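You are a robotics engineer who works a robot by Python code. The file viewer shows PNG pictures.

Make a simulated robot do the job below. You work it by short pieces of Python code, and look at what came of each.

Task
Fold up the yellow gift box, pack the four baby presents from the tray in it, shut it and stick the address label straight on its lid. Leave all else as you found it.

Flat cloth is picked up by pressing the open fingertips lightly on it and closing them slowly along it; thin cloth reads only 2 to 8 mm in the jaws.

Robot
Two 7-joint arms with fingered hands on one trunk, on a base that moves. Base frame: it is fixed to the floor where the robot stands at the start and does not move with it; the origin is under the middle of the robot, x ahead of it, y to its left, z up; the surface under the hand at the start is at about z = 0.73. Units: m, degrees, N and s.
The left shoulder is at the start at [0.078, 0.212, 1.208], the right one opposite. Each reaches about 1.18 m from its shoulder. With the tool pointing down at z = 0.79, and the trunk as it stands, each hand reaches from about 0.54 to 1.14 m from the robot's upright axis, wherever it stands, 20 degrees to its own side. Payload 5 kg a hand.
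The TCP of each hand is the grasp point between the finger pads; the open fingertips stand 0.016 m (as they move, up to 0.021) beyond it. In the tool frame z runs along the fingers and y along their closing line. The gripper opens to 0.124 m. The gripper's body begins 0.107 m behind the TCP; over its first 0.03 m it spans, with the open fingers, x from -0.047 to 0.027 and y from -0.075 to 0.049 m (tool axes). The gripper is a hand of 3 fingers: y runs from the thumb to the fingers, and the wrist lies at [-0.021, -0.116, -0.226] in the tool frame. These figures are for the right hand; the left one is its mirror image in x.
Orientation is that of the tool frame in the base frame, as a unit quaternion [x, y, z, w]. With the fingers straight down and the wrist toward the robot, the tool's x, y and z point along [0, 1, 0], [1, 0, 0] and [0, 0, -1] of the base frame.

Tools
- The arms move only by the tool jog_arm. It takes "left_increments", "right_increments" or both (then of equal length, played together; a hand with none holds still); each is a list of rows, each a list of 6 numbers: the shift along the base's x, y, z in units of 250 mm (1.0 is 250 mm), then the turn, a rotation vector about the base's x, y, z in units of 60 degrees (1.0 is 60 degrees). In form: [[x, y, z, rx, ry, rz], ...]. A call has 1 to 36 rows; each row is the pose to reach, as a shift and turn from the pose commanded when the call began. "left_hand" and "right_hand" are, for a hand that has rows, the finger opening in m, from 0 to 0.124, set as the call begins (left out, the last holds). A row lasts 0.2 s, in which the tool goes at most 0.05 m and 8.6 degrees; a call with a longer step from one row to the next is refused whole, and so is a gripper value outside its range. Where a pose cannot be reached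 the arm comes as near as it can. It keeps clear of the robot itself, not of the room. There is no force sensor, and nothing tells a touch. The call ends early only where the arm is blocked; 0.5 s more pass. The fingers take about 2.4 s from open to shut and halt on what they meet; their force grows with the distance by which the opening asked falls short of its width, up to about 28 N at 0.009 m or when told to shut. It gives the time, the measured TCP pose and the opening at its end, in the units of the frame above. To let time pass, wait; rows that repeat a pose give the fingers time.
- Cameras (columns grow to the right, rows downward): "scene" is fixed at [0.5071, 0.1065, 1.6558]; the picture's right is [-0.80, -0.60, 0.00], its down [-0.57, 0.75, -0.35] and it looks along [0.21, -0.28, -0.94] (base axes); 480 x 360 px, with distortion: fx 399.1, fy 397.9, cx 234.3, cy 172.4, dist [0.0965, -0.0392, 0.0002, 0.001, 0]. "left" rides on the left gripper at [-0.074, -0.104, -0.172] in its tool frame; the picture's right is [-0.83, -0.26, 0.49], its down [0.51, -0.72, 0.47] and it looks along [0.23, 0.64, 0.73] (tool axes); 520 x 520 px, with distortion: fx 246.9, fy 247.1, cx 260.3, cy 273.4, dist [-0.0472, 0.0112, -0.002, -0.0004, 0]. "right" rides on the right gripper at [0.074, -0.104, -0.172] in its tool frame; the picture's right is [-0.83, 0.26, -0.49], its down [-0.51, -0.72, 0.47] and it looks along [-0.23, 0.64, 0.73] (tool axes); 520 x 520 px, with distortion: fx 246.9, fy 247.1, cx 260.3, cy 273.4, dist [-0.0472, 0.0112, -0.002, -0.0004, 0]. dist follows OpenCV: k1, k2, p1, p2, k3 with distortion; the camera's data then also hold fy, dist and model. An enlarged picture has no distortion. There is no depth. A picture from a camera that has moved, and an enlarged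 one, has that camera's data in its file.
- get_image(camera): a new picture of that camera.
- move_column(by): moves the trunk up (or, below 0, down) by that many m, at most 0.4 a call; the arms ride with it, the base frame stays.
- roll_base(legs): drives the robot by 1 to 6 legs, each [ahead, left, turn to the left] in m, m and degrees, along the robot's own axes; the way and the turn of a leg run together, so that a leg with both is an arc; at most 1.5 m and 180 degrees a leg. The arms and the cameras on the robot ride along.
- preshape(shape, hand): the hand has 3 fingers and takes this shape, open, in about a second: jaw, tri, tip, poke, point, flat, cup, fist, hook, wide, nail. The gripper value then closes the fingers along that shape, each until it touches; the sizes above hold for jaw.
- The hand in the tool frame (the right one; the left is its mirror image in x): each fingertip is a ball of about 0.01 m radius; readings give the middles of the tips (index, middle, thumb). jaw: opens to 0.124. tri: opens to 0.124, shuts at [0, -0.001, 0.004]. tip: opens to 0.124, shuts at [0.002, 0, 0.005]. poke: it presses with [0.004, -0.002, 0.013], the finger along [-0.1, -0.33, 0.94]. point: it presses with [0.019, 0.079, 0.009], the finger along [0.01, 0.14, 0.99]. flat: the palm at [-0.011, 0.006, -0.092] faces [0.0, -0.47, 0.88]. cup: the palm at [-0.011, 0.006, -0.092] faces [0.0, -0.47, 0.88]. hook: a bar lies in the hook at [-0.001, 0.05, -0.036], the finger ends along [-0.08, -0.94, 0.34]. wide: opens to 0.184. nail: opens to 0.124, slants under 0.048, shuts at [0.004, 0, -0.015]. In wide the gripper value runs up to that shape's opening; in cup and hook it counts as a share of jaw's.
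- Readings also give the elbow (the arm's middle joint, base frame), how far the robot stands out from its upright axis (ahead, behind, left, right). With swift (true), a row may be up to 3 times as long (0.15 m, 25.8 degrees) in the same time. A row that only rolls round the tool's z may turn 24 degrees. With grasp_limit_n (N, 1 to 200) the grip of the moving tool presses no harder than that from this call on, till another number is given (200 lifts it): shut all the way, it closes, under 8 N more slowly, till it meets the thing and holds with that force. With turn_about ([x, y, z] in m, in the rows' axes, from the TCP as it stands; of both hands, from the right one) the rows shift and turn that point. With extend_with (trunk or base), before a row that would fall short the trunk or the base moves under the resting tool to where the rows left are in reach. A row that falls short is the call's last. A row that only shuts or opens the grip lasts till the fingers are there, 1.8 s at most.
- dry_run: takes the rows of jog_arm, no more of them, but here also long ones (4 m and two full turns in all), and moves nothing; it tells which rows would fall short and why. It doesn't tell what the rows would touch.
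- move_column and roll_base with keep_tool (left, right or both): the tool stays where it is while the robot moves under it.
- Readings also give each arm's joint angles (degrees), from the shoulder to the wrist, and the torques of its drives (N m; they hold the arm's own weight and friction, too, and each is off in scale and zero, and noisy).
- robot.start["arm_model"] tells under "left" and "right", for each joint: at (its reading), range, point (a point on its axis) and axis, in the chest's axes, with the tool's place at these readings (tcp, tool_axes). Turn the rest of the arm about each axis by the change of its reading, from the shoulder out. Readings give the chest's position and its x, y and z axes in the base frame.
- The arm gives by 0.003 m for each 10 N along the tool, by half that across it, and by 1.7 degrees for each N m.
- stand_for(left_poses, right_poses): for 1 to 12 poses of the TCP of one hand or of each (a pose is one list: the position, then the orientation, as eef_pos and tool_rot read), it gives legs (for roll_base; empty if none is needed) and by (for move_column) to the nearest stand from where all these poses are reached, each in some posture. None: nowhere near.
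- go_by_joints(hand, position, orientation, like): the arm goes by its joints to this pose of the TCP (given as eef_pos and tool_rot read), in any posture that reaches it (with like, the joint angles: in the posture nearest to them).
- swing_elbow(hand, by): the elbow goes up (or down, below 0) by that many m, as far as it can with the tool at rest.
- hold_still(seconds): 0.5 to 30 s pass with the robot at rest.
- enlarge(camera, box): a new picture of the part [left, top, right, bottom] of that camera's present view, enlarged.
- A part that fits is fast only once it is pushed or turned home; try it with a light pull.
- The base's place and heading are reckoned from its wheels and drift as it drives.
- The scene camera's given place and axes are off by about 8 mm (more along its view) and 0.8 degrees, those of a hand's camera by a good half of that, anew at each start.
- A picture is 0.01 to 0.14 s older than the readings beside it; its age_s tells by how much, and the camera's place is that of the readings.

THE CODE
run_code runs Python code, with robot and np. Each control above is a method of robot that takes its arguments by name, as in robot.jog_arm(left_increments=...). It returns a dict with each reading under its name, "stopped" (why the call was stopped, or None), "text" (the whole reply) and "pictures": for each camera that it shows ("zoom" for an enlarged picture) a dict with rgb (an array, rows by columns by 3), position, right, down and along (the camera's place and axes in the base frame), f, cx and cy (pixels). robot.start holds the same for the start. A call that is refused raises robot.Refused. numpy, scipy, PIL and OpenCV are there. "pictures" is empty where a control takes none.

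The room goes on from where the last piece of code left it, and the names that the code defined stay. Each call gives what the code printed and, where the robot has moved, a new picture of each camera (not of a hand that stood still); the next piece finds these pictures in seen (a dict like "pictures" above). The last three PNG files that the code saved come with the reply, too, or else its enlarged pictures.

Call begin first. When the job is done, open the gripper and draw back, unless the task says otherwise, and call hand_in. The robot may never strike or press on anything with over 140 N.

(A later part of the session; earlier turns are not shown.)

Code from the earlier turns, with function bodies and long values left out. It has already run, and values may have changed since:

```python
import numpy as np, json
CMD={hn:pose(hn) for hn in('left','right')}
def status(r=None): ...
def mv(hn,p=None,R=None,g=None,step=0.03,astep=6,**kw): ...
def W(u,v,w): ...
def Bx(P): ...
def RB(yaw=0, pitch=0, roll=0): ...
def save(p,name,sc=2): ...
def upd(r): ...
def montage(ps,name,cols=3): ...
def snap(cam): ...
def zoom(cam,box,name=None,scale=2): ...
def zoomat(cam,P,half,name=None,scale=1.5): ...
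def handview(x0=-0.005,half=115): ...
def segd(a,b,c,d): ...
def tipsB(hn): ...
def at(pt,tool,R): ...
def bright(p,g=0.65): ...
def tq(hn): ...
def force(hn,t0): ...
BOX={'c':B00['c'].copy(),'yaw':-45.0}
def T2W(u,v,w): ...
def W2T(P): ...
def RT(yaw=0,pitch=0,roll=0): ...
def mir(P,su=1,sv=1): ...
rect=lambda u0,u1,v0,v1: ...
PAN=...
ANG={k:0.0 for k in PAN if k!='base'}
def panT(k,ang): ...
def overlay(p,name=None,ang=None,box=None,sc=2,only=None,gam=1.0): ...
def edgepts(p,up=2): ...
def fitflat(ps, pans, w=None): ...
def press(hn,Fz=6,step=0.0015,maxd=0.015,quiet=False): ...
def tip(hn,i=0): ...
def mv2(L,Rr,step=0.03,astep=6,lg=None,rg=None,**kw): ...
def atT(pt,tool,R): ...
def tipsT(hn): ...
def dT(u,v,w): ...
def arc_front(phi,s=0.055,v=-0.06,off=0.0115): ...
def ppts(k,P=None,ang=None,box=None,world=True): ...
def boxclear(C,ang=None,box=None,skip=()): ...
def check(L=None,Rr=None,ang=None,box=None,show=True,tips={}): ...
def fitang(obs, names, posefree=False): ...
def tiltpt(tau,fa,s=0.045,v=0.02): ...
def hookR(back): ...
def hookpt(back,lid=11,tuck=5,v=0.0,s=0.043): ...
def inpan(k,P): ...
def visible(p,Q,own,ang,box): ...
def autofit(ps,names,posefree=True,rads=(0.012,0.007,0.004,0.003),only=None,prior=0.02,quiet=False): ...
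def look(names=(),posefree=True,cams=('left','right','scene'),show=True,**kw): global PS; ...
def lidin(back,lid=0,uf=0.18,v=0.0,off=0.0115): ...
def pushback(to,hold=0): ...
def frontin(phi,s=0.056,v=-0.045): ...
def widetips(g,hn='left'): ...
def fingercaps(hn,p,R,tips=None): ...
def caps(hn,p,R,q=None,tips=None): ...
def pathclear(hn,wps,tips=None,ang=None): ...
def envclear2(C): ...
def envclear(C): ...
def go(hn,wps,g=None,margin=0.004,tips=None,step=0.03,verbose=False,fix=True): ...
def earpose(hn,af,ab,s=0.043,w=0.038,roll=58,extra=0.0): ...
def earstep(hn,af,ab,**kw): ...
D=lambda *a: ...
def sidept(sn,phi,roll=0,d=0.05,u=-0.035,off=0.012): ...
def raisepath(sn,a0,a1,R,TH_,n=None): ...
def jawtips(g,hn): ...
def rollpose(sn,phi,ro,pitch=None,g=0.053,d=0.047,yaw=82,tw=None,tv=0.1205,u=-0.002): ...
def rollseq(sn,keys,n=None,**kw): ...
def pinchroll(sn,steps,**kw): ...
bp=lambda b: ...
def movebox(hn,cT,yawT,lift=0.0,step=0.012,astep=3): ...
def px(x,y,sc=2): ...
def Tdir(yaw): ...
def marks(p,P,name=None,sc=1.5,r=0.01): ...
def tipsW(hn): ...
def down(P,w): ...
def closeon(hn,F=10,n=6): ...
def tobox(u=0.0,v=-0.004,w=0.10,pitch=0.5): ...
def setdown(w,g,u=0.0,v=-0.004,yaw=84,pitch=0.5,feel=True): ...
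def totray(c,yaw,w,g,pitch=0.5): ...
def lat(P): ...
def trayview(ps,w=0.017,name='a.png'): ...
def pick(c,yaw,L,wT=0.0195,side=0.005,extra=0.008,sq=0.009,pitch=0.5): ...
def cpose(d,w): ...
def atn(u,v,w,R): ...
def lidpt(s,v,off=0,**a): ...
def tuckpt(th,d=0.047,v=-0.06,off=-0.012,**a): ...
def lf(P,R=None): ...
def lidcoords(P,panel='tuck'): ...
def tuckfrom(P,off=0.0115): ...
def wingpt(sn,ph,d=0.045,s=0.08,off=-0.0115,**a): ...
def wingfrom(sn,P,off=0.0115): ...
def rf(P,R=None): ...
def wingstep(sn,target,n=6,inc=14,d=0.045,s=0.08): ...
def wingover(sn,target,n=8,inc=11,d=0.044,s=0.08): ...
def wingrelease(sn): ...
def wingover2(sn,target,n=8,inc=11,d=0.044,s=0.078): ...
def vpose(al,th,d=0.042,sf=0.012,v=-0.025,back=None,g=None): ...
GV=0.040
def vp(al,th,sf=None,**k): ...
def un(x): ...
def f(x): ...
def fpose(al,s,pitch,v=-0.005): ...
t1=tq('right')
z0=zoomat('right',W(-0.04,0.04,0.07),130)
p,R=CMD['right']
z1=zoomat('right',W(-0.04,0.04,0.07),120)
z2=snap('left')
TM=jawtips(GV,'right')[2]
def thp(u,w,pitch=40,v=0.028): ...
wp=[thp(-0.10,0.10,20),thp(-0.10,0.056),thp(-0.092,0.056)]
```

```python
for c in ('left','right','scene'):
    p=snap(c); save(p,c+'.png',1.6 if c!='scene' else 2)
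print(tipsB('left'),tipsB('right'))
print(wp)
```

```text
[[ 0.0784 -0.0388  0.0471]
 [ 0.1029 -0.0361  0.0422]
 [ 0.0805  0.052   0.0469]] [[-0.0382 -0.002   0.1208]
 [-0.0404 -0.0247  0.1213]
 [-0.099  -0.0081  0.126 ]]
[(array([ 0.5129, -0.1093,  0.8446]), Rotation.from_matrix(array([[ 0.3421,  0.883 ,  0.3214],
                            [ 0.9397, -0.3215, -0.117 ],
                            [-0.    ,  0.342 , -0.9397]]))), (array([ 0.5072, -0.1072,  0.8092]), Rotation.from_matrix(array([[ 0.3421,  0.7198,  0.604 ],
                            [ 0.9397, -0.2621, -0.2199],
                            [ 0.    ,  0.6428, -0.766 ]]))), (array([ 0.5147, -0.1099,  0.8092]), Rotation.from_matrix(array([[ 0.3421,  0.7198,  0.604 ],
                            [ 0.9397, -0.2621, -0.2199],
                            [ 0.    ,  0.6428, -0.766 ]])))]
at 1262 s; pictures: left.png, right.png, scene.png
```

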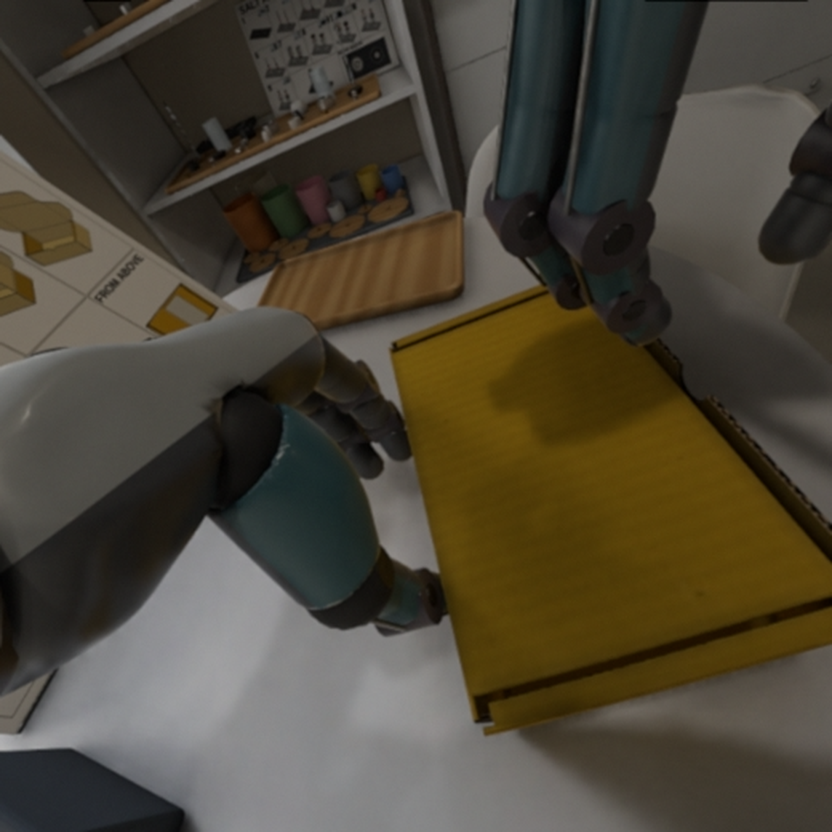

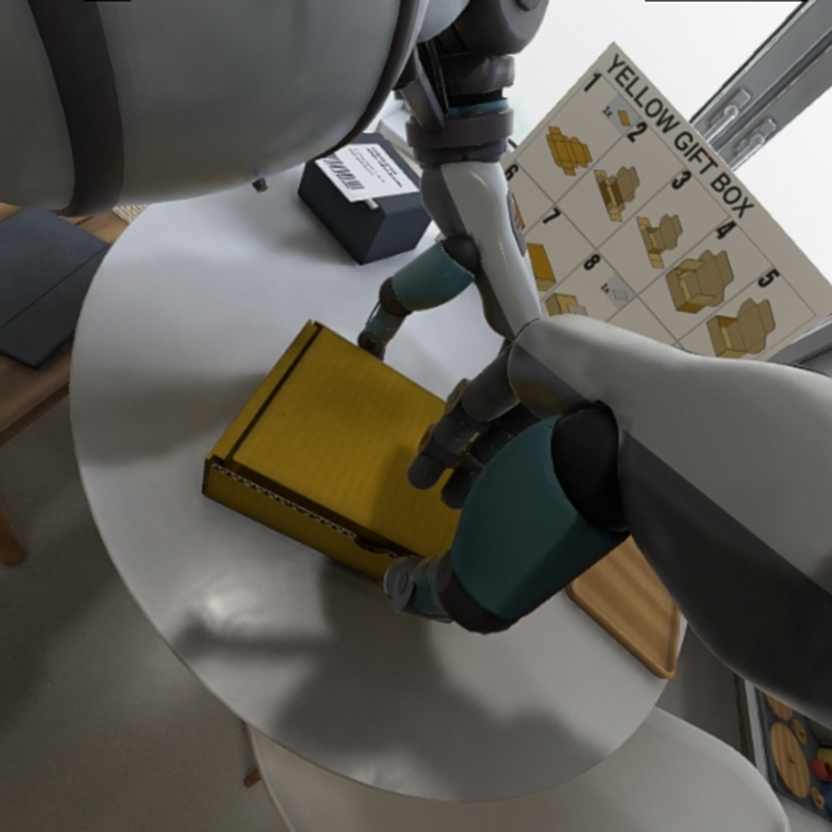

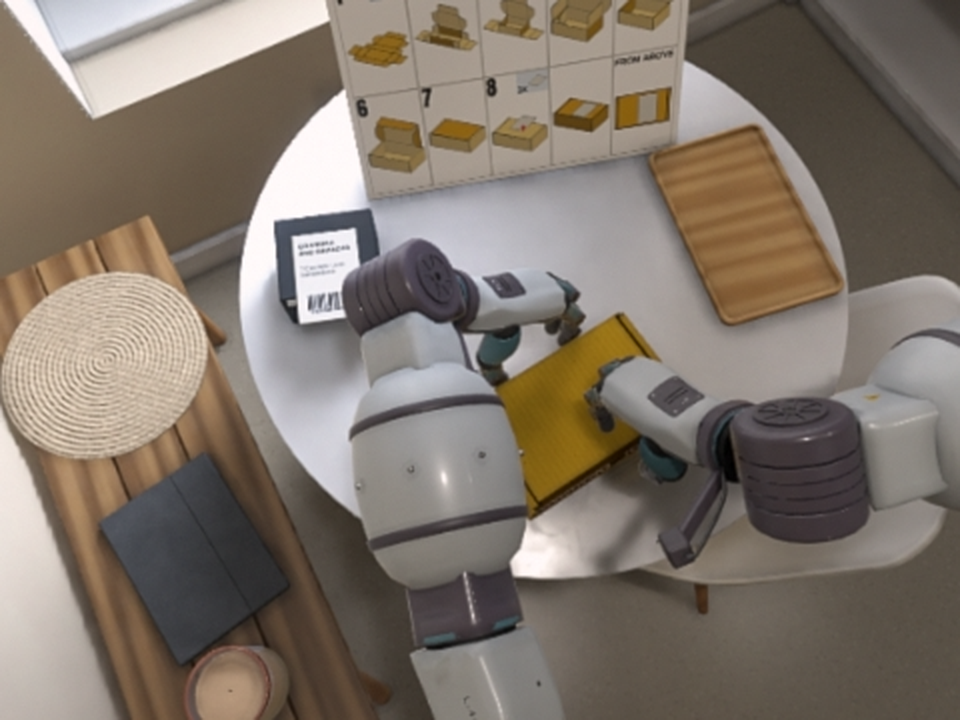

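```python
ANG['front']=83; ANG['back']=90; ANG['lid']=90
go('right',wp,verbose=True)
print(tipsB('right'),tipsB('left'))
status()
for c in ('left','right'):
    p=snap(c); save(p,c+'.png',1.6)
zoomat('left',W(-0.07,0.03,0.06),60,'z.png',1)
```

```text
right box (0.006, 'thumb', 'front', 9) env (0.043, 'thumb', 'table') hands (np.float64(0.027), 'cam', 'fore') ikerr 0.0001 n 10
[[-0.0433  0.0362  0.0934]
 [-0.0441  0.0127  0.0935]
 [-0.0896  0.0282  0.0558]] [[ 0.0784 -0.0388  0.0471]
 [ 0.1029 -0.0361  0.0422]
 [ 0.0805  0.052   0.0469]]
left [ 0.6533 -0.1837  0.7814] err [-0.0011  0.0001 -0.0001] aerr [ 0.1 -0.3  0.2] gap 0.0688 q [89.1, 23.4, -41.2, 50.7, 83.9, -88.0, -59.9] elb [0.3954 0.178  0.9841] wallgap 0.483
right [ 0.5165 -0.1102  0.8098] err [ 0.0018 -0.0003  0.0006] aerr [-0.1 -0.3  0.1] gap 0.0402 q [97.7, 15.2, -103.2, 107.2, -14.8, -86.7, 100.1] elb [ 0.1037 -0.4375  1.001 ] wallgap 1.163
t 1264.4 stopped None
at 1264 s; pictures: scene, right, left.png, right.png, z.png
```

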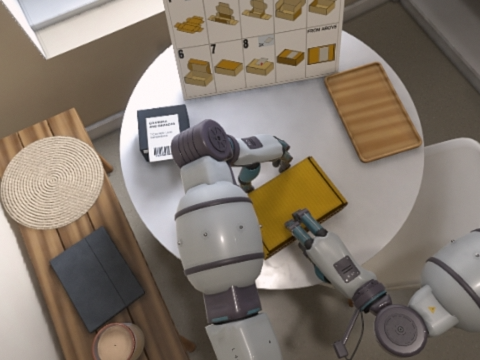

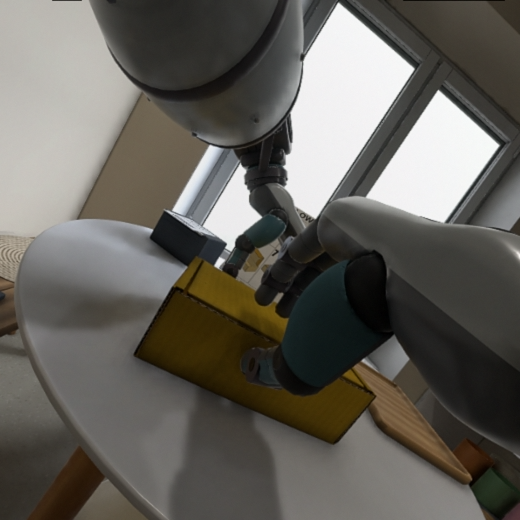

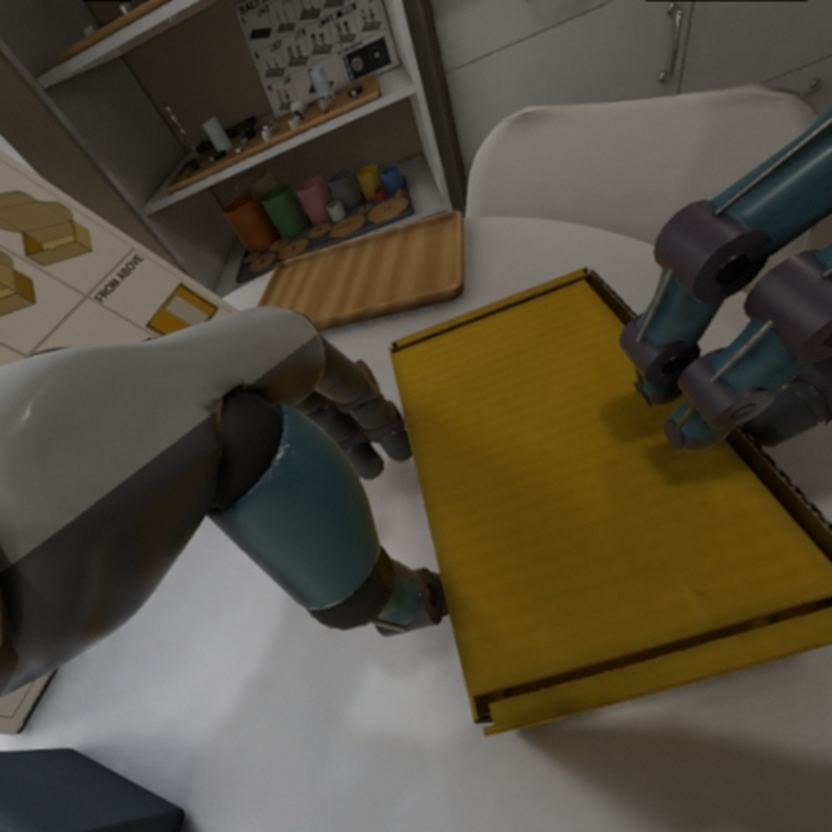

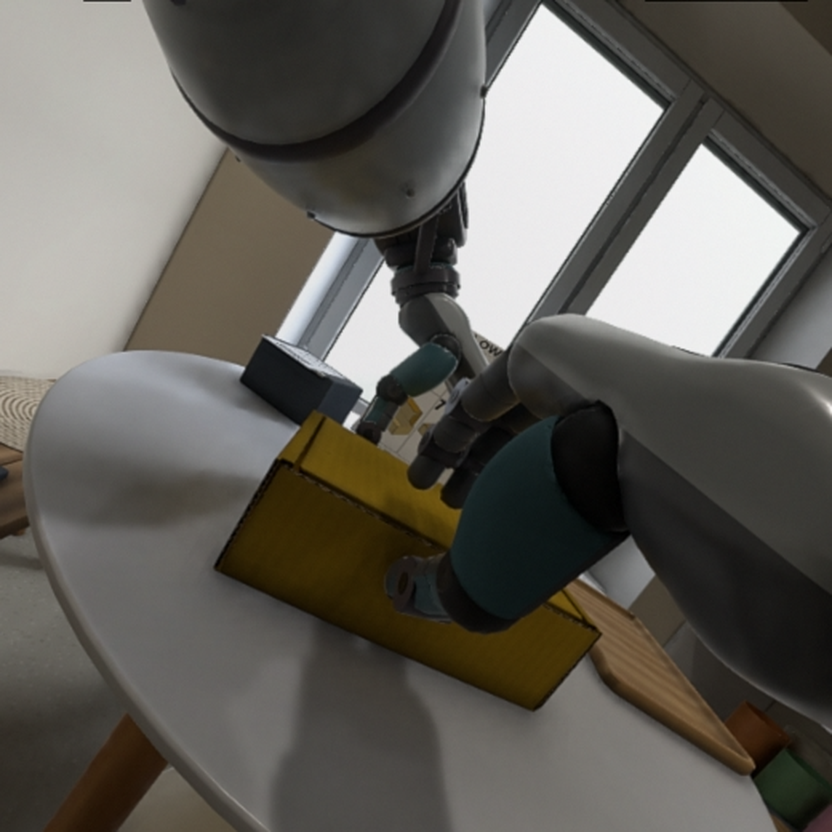

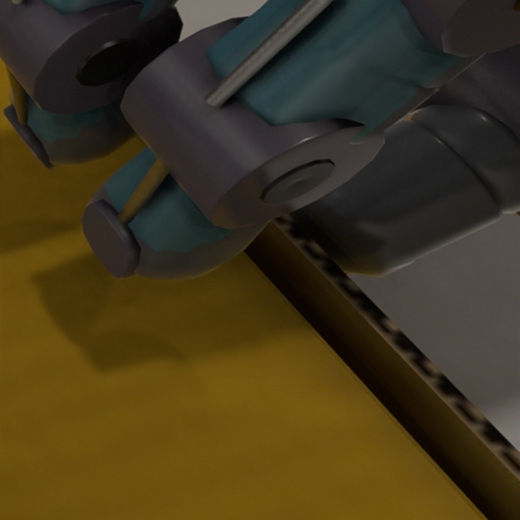

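```python
t0=tq('right'); tl=tq('left'); ims=[]
for u in np.arange(-0.090,-0.0795,0.002):
    mv('right',*thp(u,0.056)); F=force('right',t0); FL=force('left',tl)
    print(round(u,3),tipsB('right')[2].round(4),F,FL)
    if abs(F[0])>6: break
z=zoomat('left',W(-0.07,0.05,0.06),60,'z.png',1)
p=snap('left'); save(p,'left.png',1.6)
```

```text
-0.09 [-0.0882  0.0276  0.055 ] [ 0.3  0.2 -0.6] [ 0.4 -0.4 -0.2]
-0.088 [-0.0858  0.0294  0.0548] [-1.2  0.1  0.1] [ 0.1 -0.1 -0.2]
-0.086 [-0.0861  0.0286  0.0543] [-1.4 -1.   0.1] [ 0.  -0.2  0.1]
-0.084 [-0.0817  0.0287  0.0549] [ 0.  -0.2 -0.4] [-0.1 -0.4 -0.2]
-0.082 [-0.0822  0.0285  0.0546] [-1.5 -0.7 -0.3] [ 0.  -0.6  0.1]
-0.08 [-0.0799  0.0294  0.0558] [-2.  -0.8 -0.2] [ 0.4 -0.3  0.2]
at 1268 s; pictures: scene, right, z.png, left.png
```

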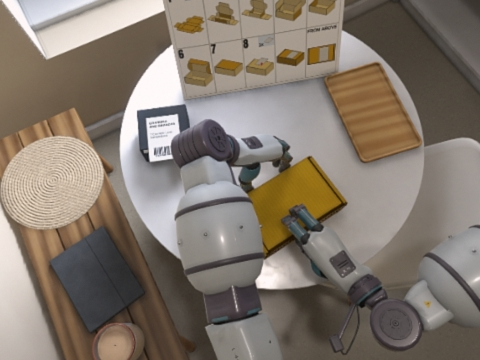

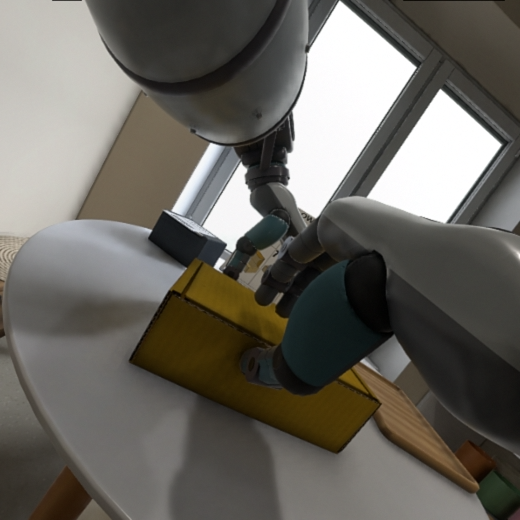

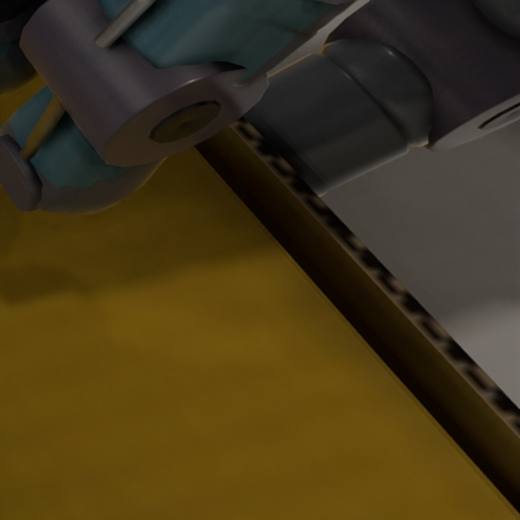

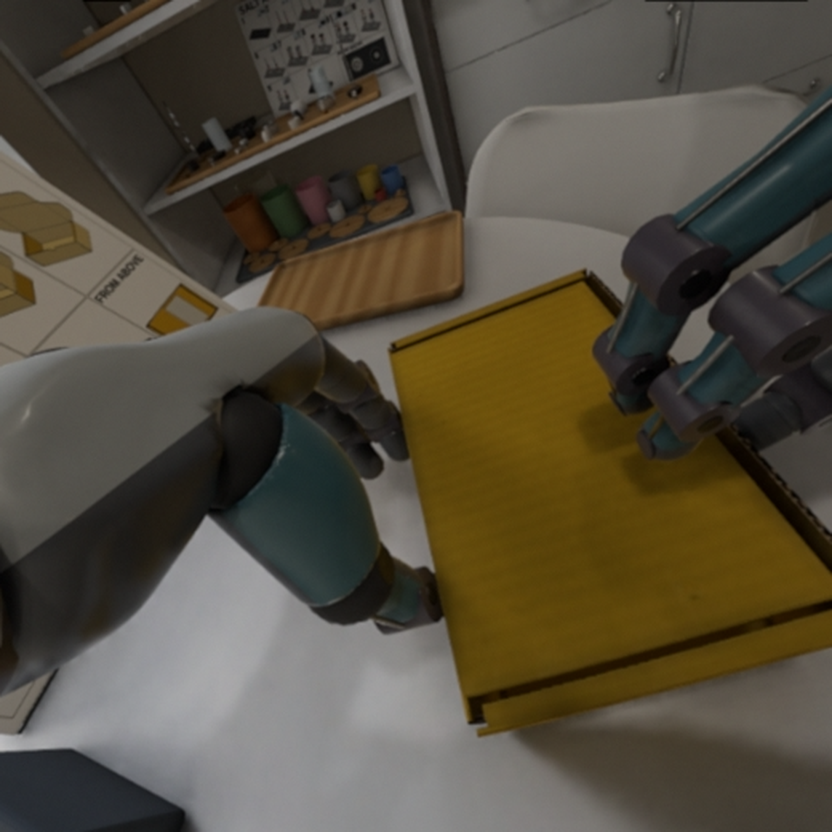

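```python
for u in np.arange(-0.0785,-0.071,0.0015):
    mv('right',*thp(u,0.056)); F=force('right',t0); FL=force('left',tl)
    print(round(u,4),tipsB('right')[2].round(4),F,FL)
    if abs(F[0])>6: break
z=zoomat('left',W(-0.07,0.05,0.06),60,'z.png',1)
p=snap('left'); save(p,'left.png',1.6)
```

```text
-0.0785 [-0.0776  0.0288  0.0548] [-3.5 -0.8 -0.3] [0.6 0.1 0.1]
-0.077 [-0.0768  0.0294  0.0549] [-5.1 -0.2  0.1] [ 3.4  0.2 -0.7]
-0.0755 [-0.0751  0.0304  0.0546] [-5.4 -0.4 -0.1] [ 3.3 -0.3  0.4]
-0.074 [-0.0735  0.0291  0.0548] [-5.3 -0.7 -0.3] [ 2.9 -0.3  0.1]
-0.0725 [-0.0709  0.0276  0.0551] [-6.1  0.3  0.1] [3.8 0.2 0.4]
at 1272 s; pictures: scene, right, z.png, left.png
```

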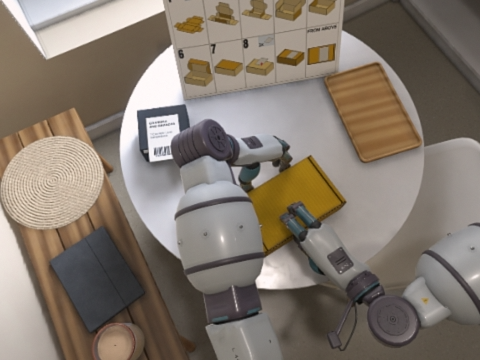

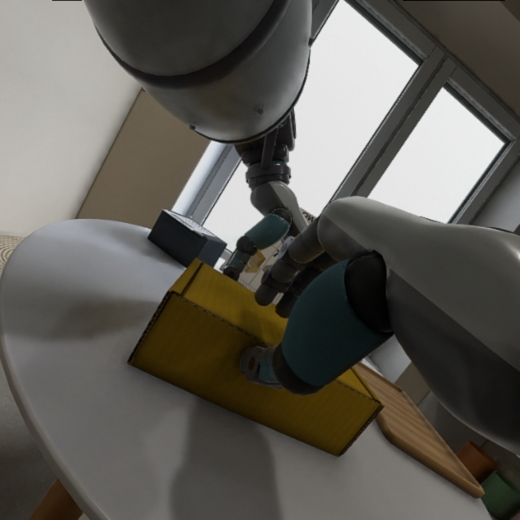

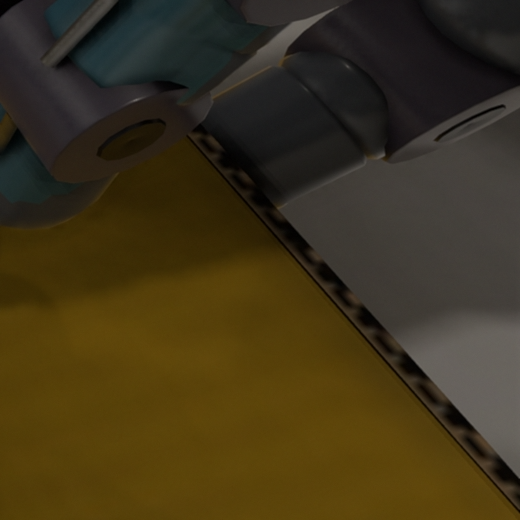

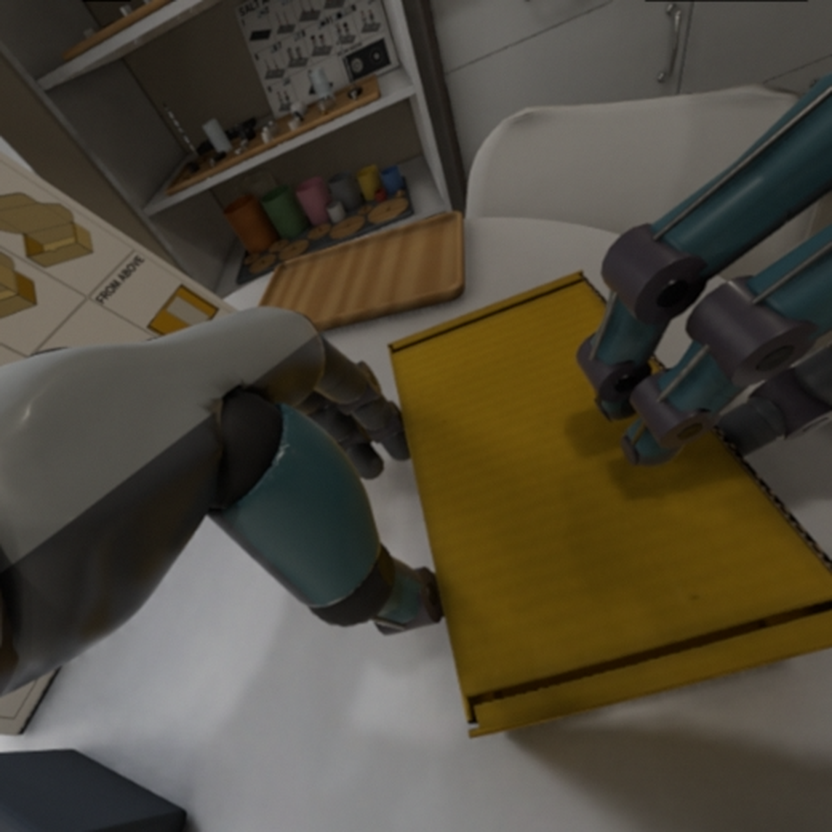

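```python
mv('right',*thp(-0.0715,0.056)); print(force('right',t0),force('left',tl))
upd(robot.hold_still(seconds=1.5))
za=zoomat('left',W(-0.07,0.05,0.06),60,'z0.png',1)
mv('right',*thp(-0.080,0.056),step=0.004); mv('right',*thp(-0.095,0.056))
upd(robot.hold_still(seconds=1.0))
z=zoomat('left',W(-0.07,0.05,0.06),60,'z.png',1)
p=snap('left'); save(p,'left.png',1.6)
```

```text
[-6.9 -0.3  0.3] [ 3.3 -0.6  0.5]
at 1277 s; pictures: scene, right, z0.png, z.png, left.png
```

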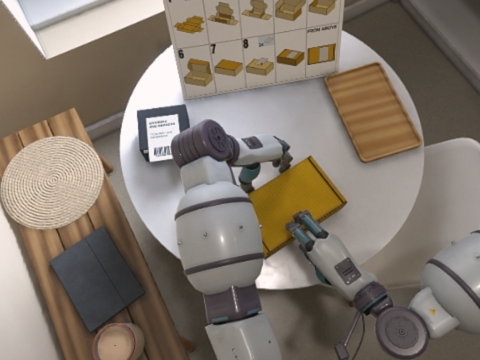

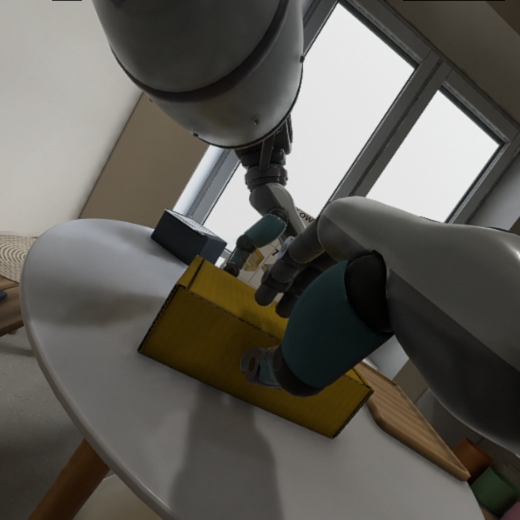

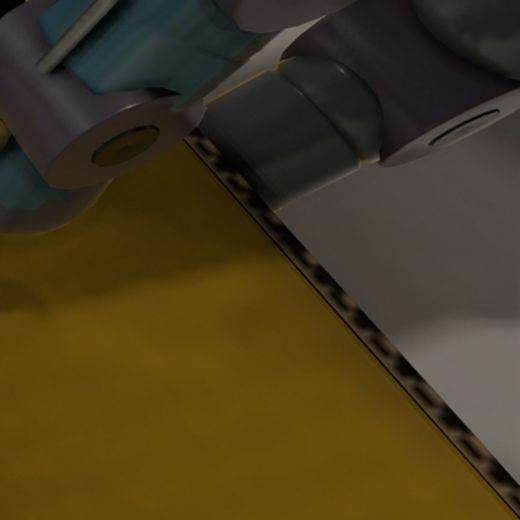

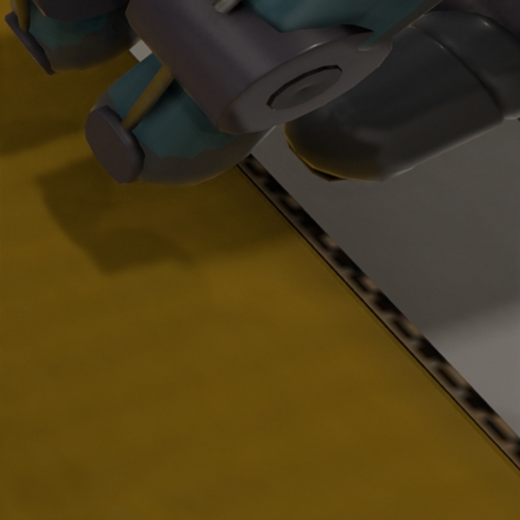

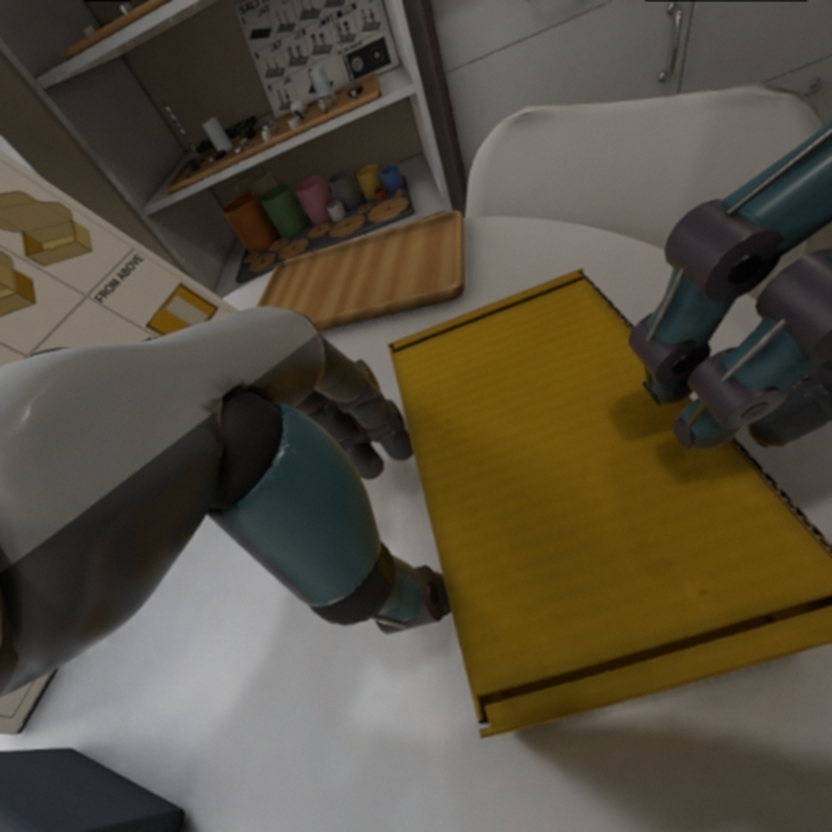

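```python
ANG['front']=89
mv('right',*thp(-0.11,0.056))
go('right',[thp(-0.12,0.11,25),(W(-0.10,-0.04,0.17),RB(0,10))],verbose=True)
p,R=CMD['left']
mv('left',p+D(0.012,0,0),R)
go('left',[(W(0.115,0.06,0.11),RB(-85,0,-12)),(W(0.08,0.17,0.14),RB(-80,5,-5)),(W(-0.02,0.2,0.18),RB(-55,10))],verbose=True)
status()
for c in ('left','right','scene'):
    p=snap(c); save(p,c+'.png',1.6 if c!='scene' else 2)
```

```text
right box (0.02, 'index', 'tuck', 0) env (0.056, 'thumb', 'table') hands (np.float64(0.035), 'cam', 'fore') ikerr 0.0 n 10
left box (0.016, 'thumb', 'back', 0) env (0.038, 'middle', 'table') hands (np.float64(0.098), 'fore', 'cam') ikerr 0.0002 n 22
left [0.6218 0.0344 0.9108] err [ 0.0005  0.0001 -0.0007] aerr [-0.1 -0.1 -0.3] gap 0.0704 q [61.8, 57.6, -20.2, 101.0, 85.3, -66.2, -26.9] elb [0.3032 0.4868 0.983 ] wallgap 0.242
right [ 0.4658 -0.1645  0.9021] err [ 0.0018 -0.0007  0.0006] aerr [ 0.2 -0.  -0. ] gap 0.0408 q [106.2, 24.1, -86.5, 115.1, 30.8, -86.4, 82.2] elb [ 0.0755 -0.5074  1.0859] wallgap 1.238
t 1284.0 stopped None
at 1284 s; pictures: scene, right, left, left.png, right.png, scene.png
```

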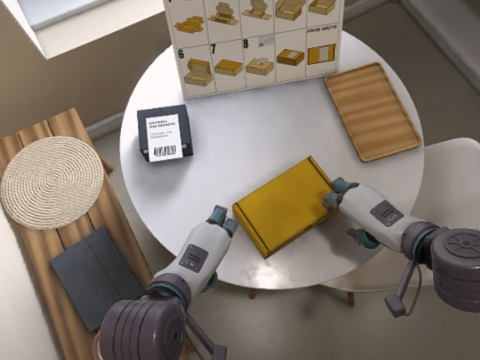

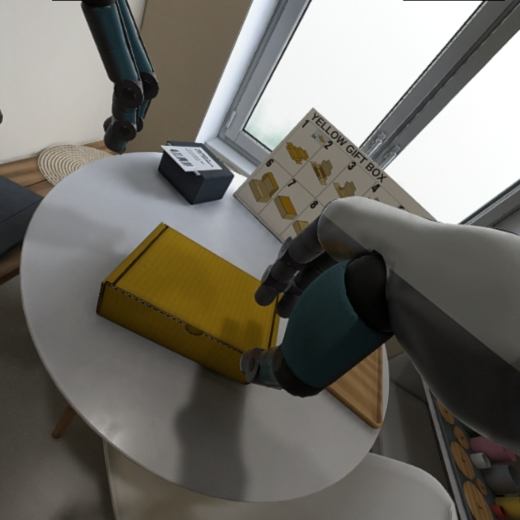

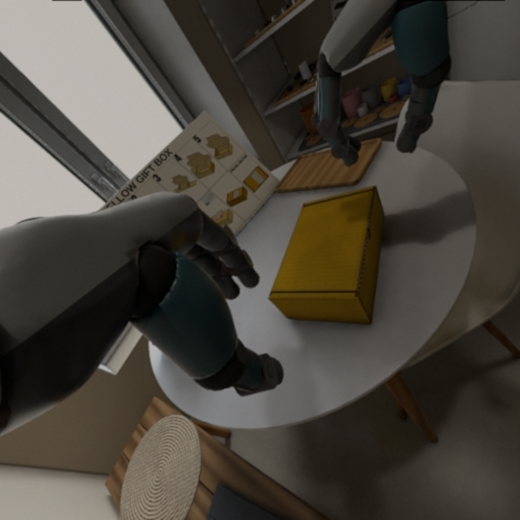

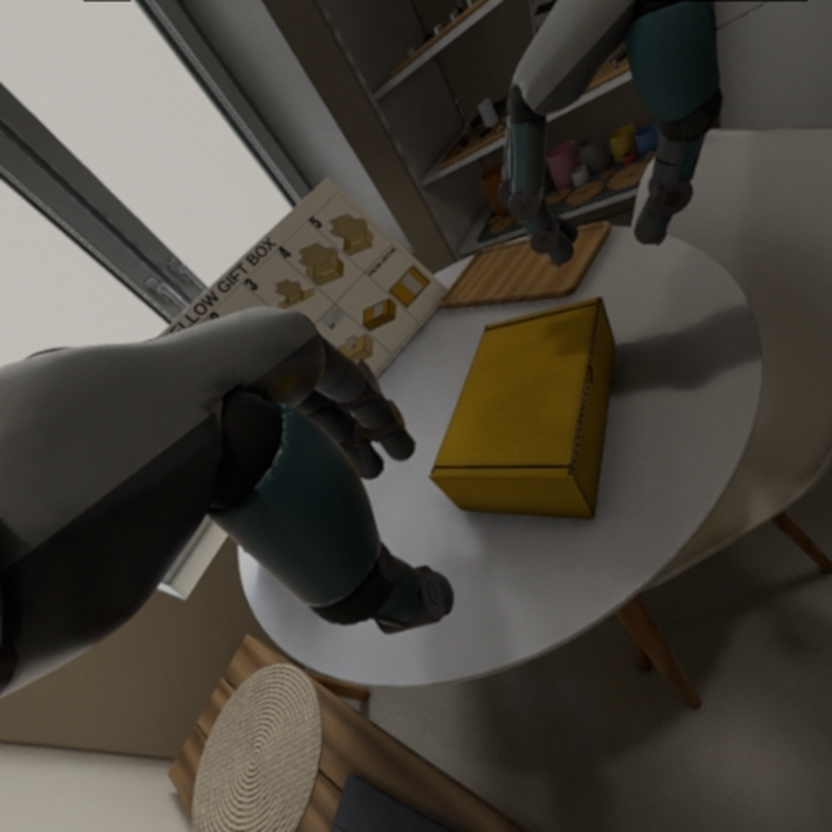

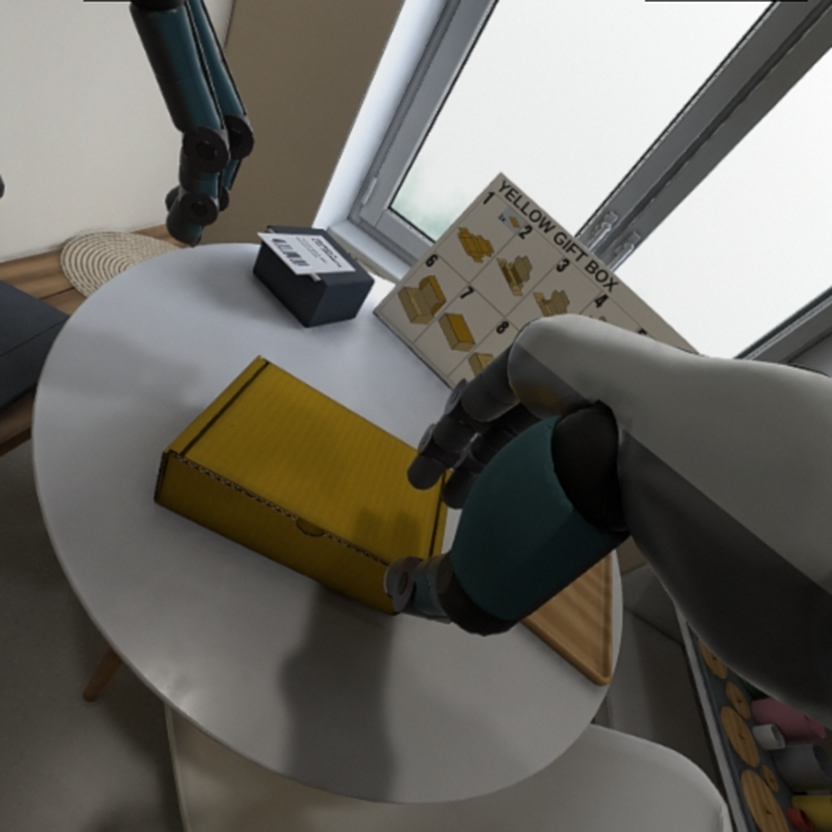

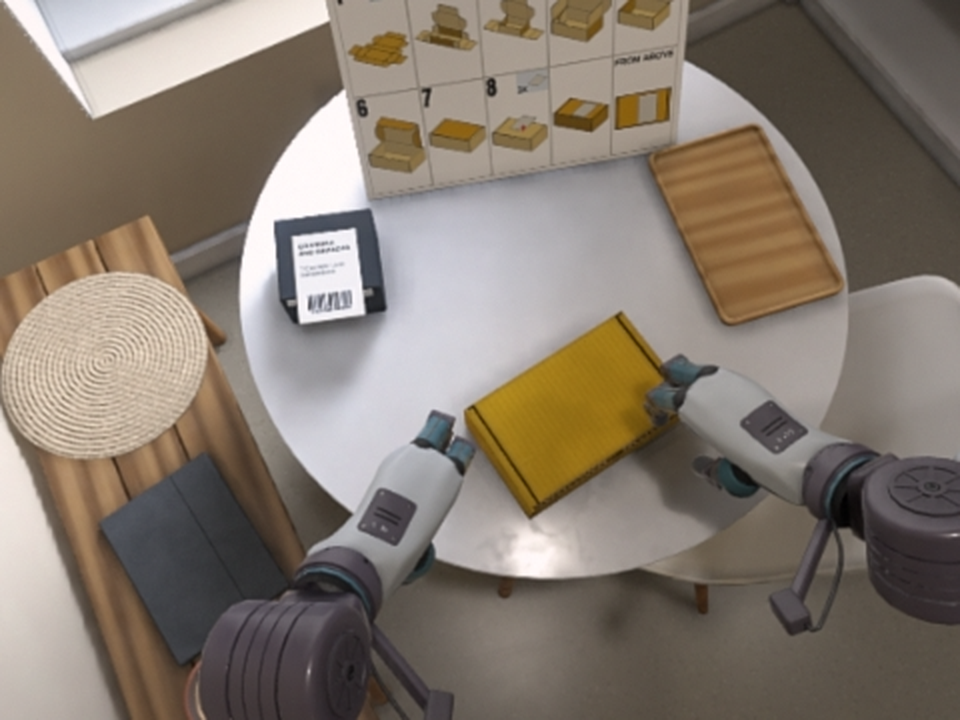

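```python
zl=zoomat('left',W(0,0,0.04),70,'a.png',1.6)
zr=zoomat('right',T2W(0.21,0.26,0.07),45,'b.png',1.6)
zs=zoomat('scene',T2W(0.21,0.26,0.08),40,'c.png',1.6)
```

```text
at 1284 s; pictures: a.png, b.png, c.png
```

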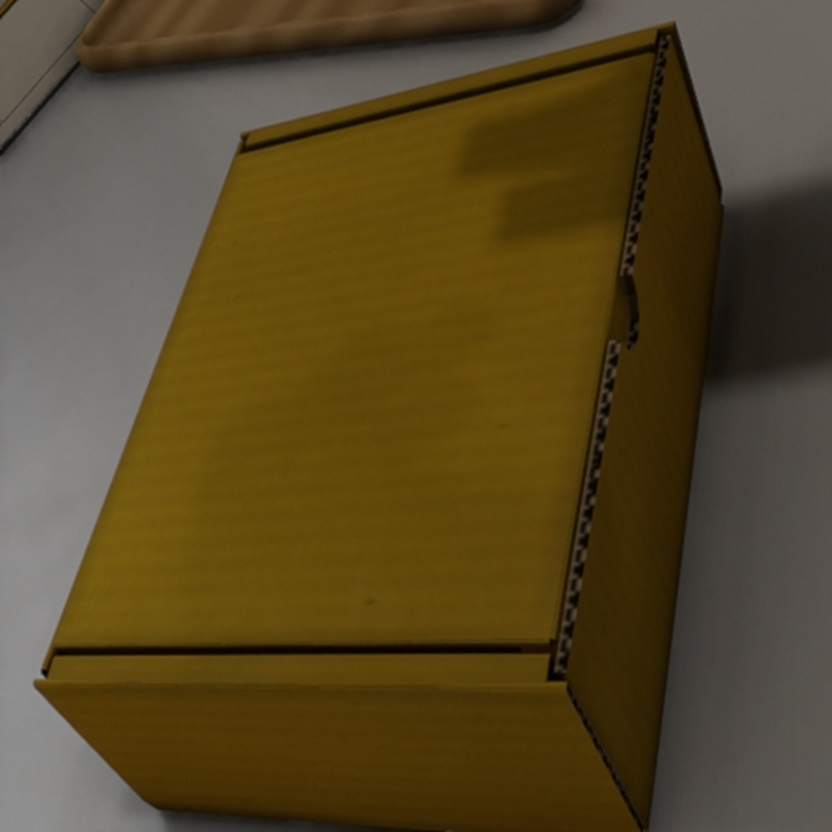

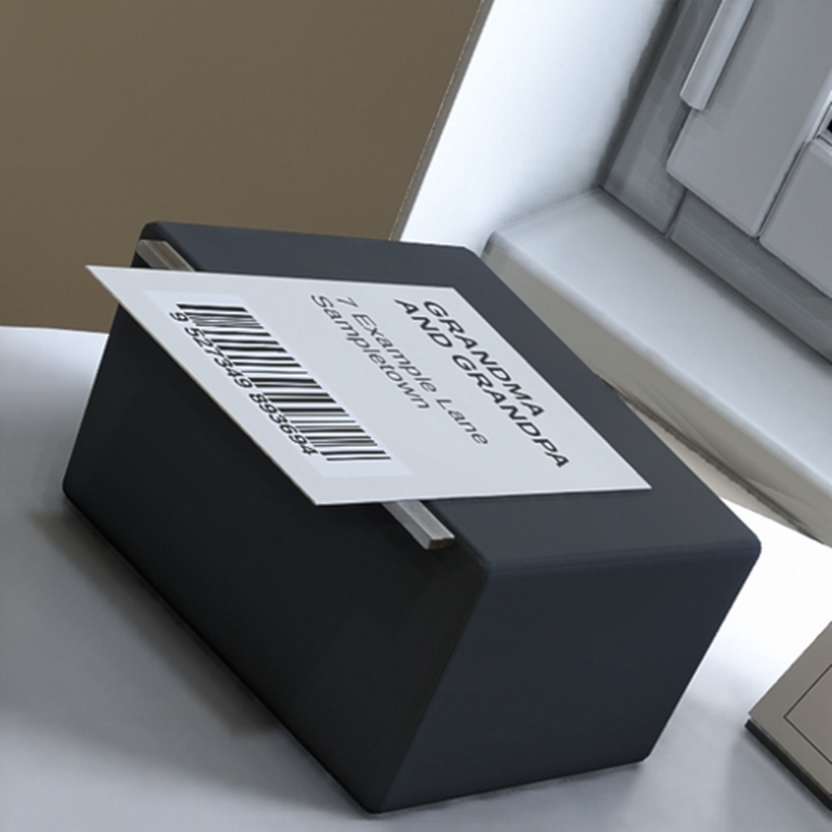

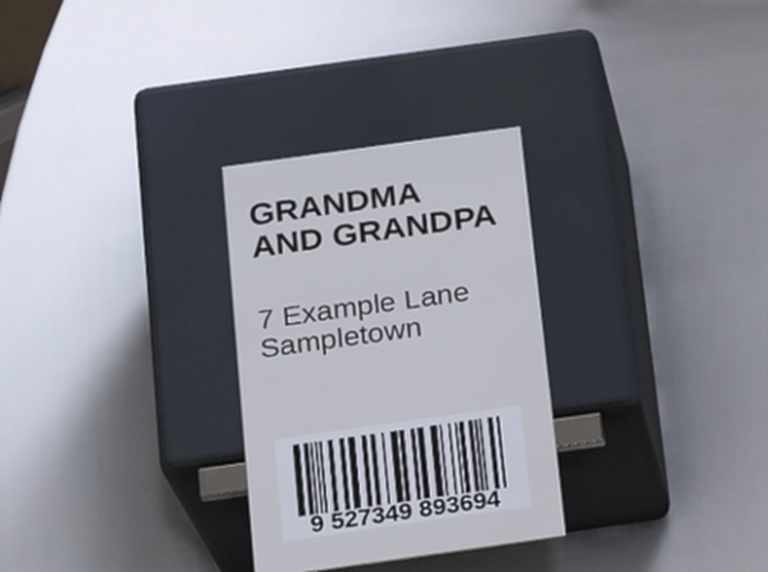

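```python
ANG.update(front=90,back=90,lid=90,tuck=90,feR=90,beR=90,wingL=90,wingR=90)
look(['front','back','lid'],prior=0.1,only=['front','back','lid','sideL','sideR','stripL','stripR','base'],rads=(0.008,0.005,0.003,0.003))
zi=zoom('scene',[240,20,345,99],'b.png',2.2)
zs=zoomat('scene',T2W(0.20,0.26,0.08),48,'c.png',2)
print(list(PAN))
```

```text
{'front': 92.5, 'back': 89.6, 'lid': 87.8} T [-0.0057 -0.0025] 26.03 n 209 med mm 0.6
['base', 'front', 'back', 'lid', 'tuck', 'feL', 'beL', 'wingL', 'sideL', 'stripL', 'inL', 'feR', 'beR', 'wingR', 'sideR', 'stripR', 'inR']
at 1284 s; pictures: a.png, b.png, c.png
```

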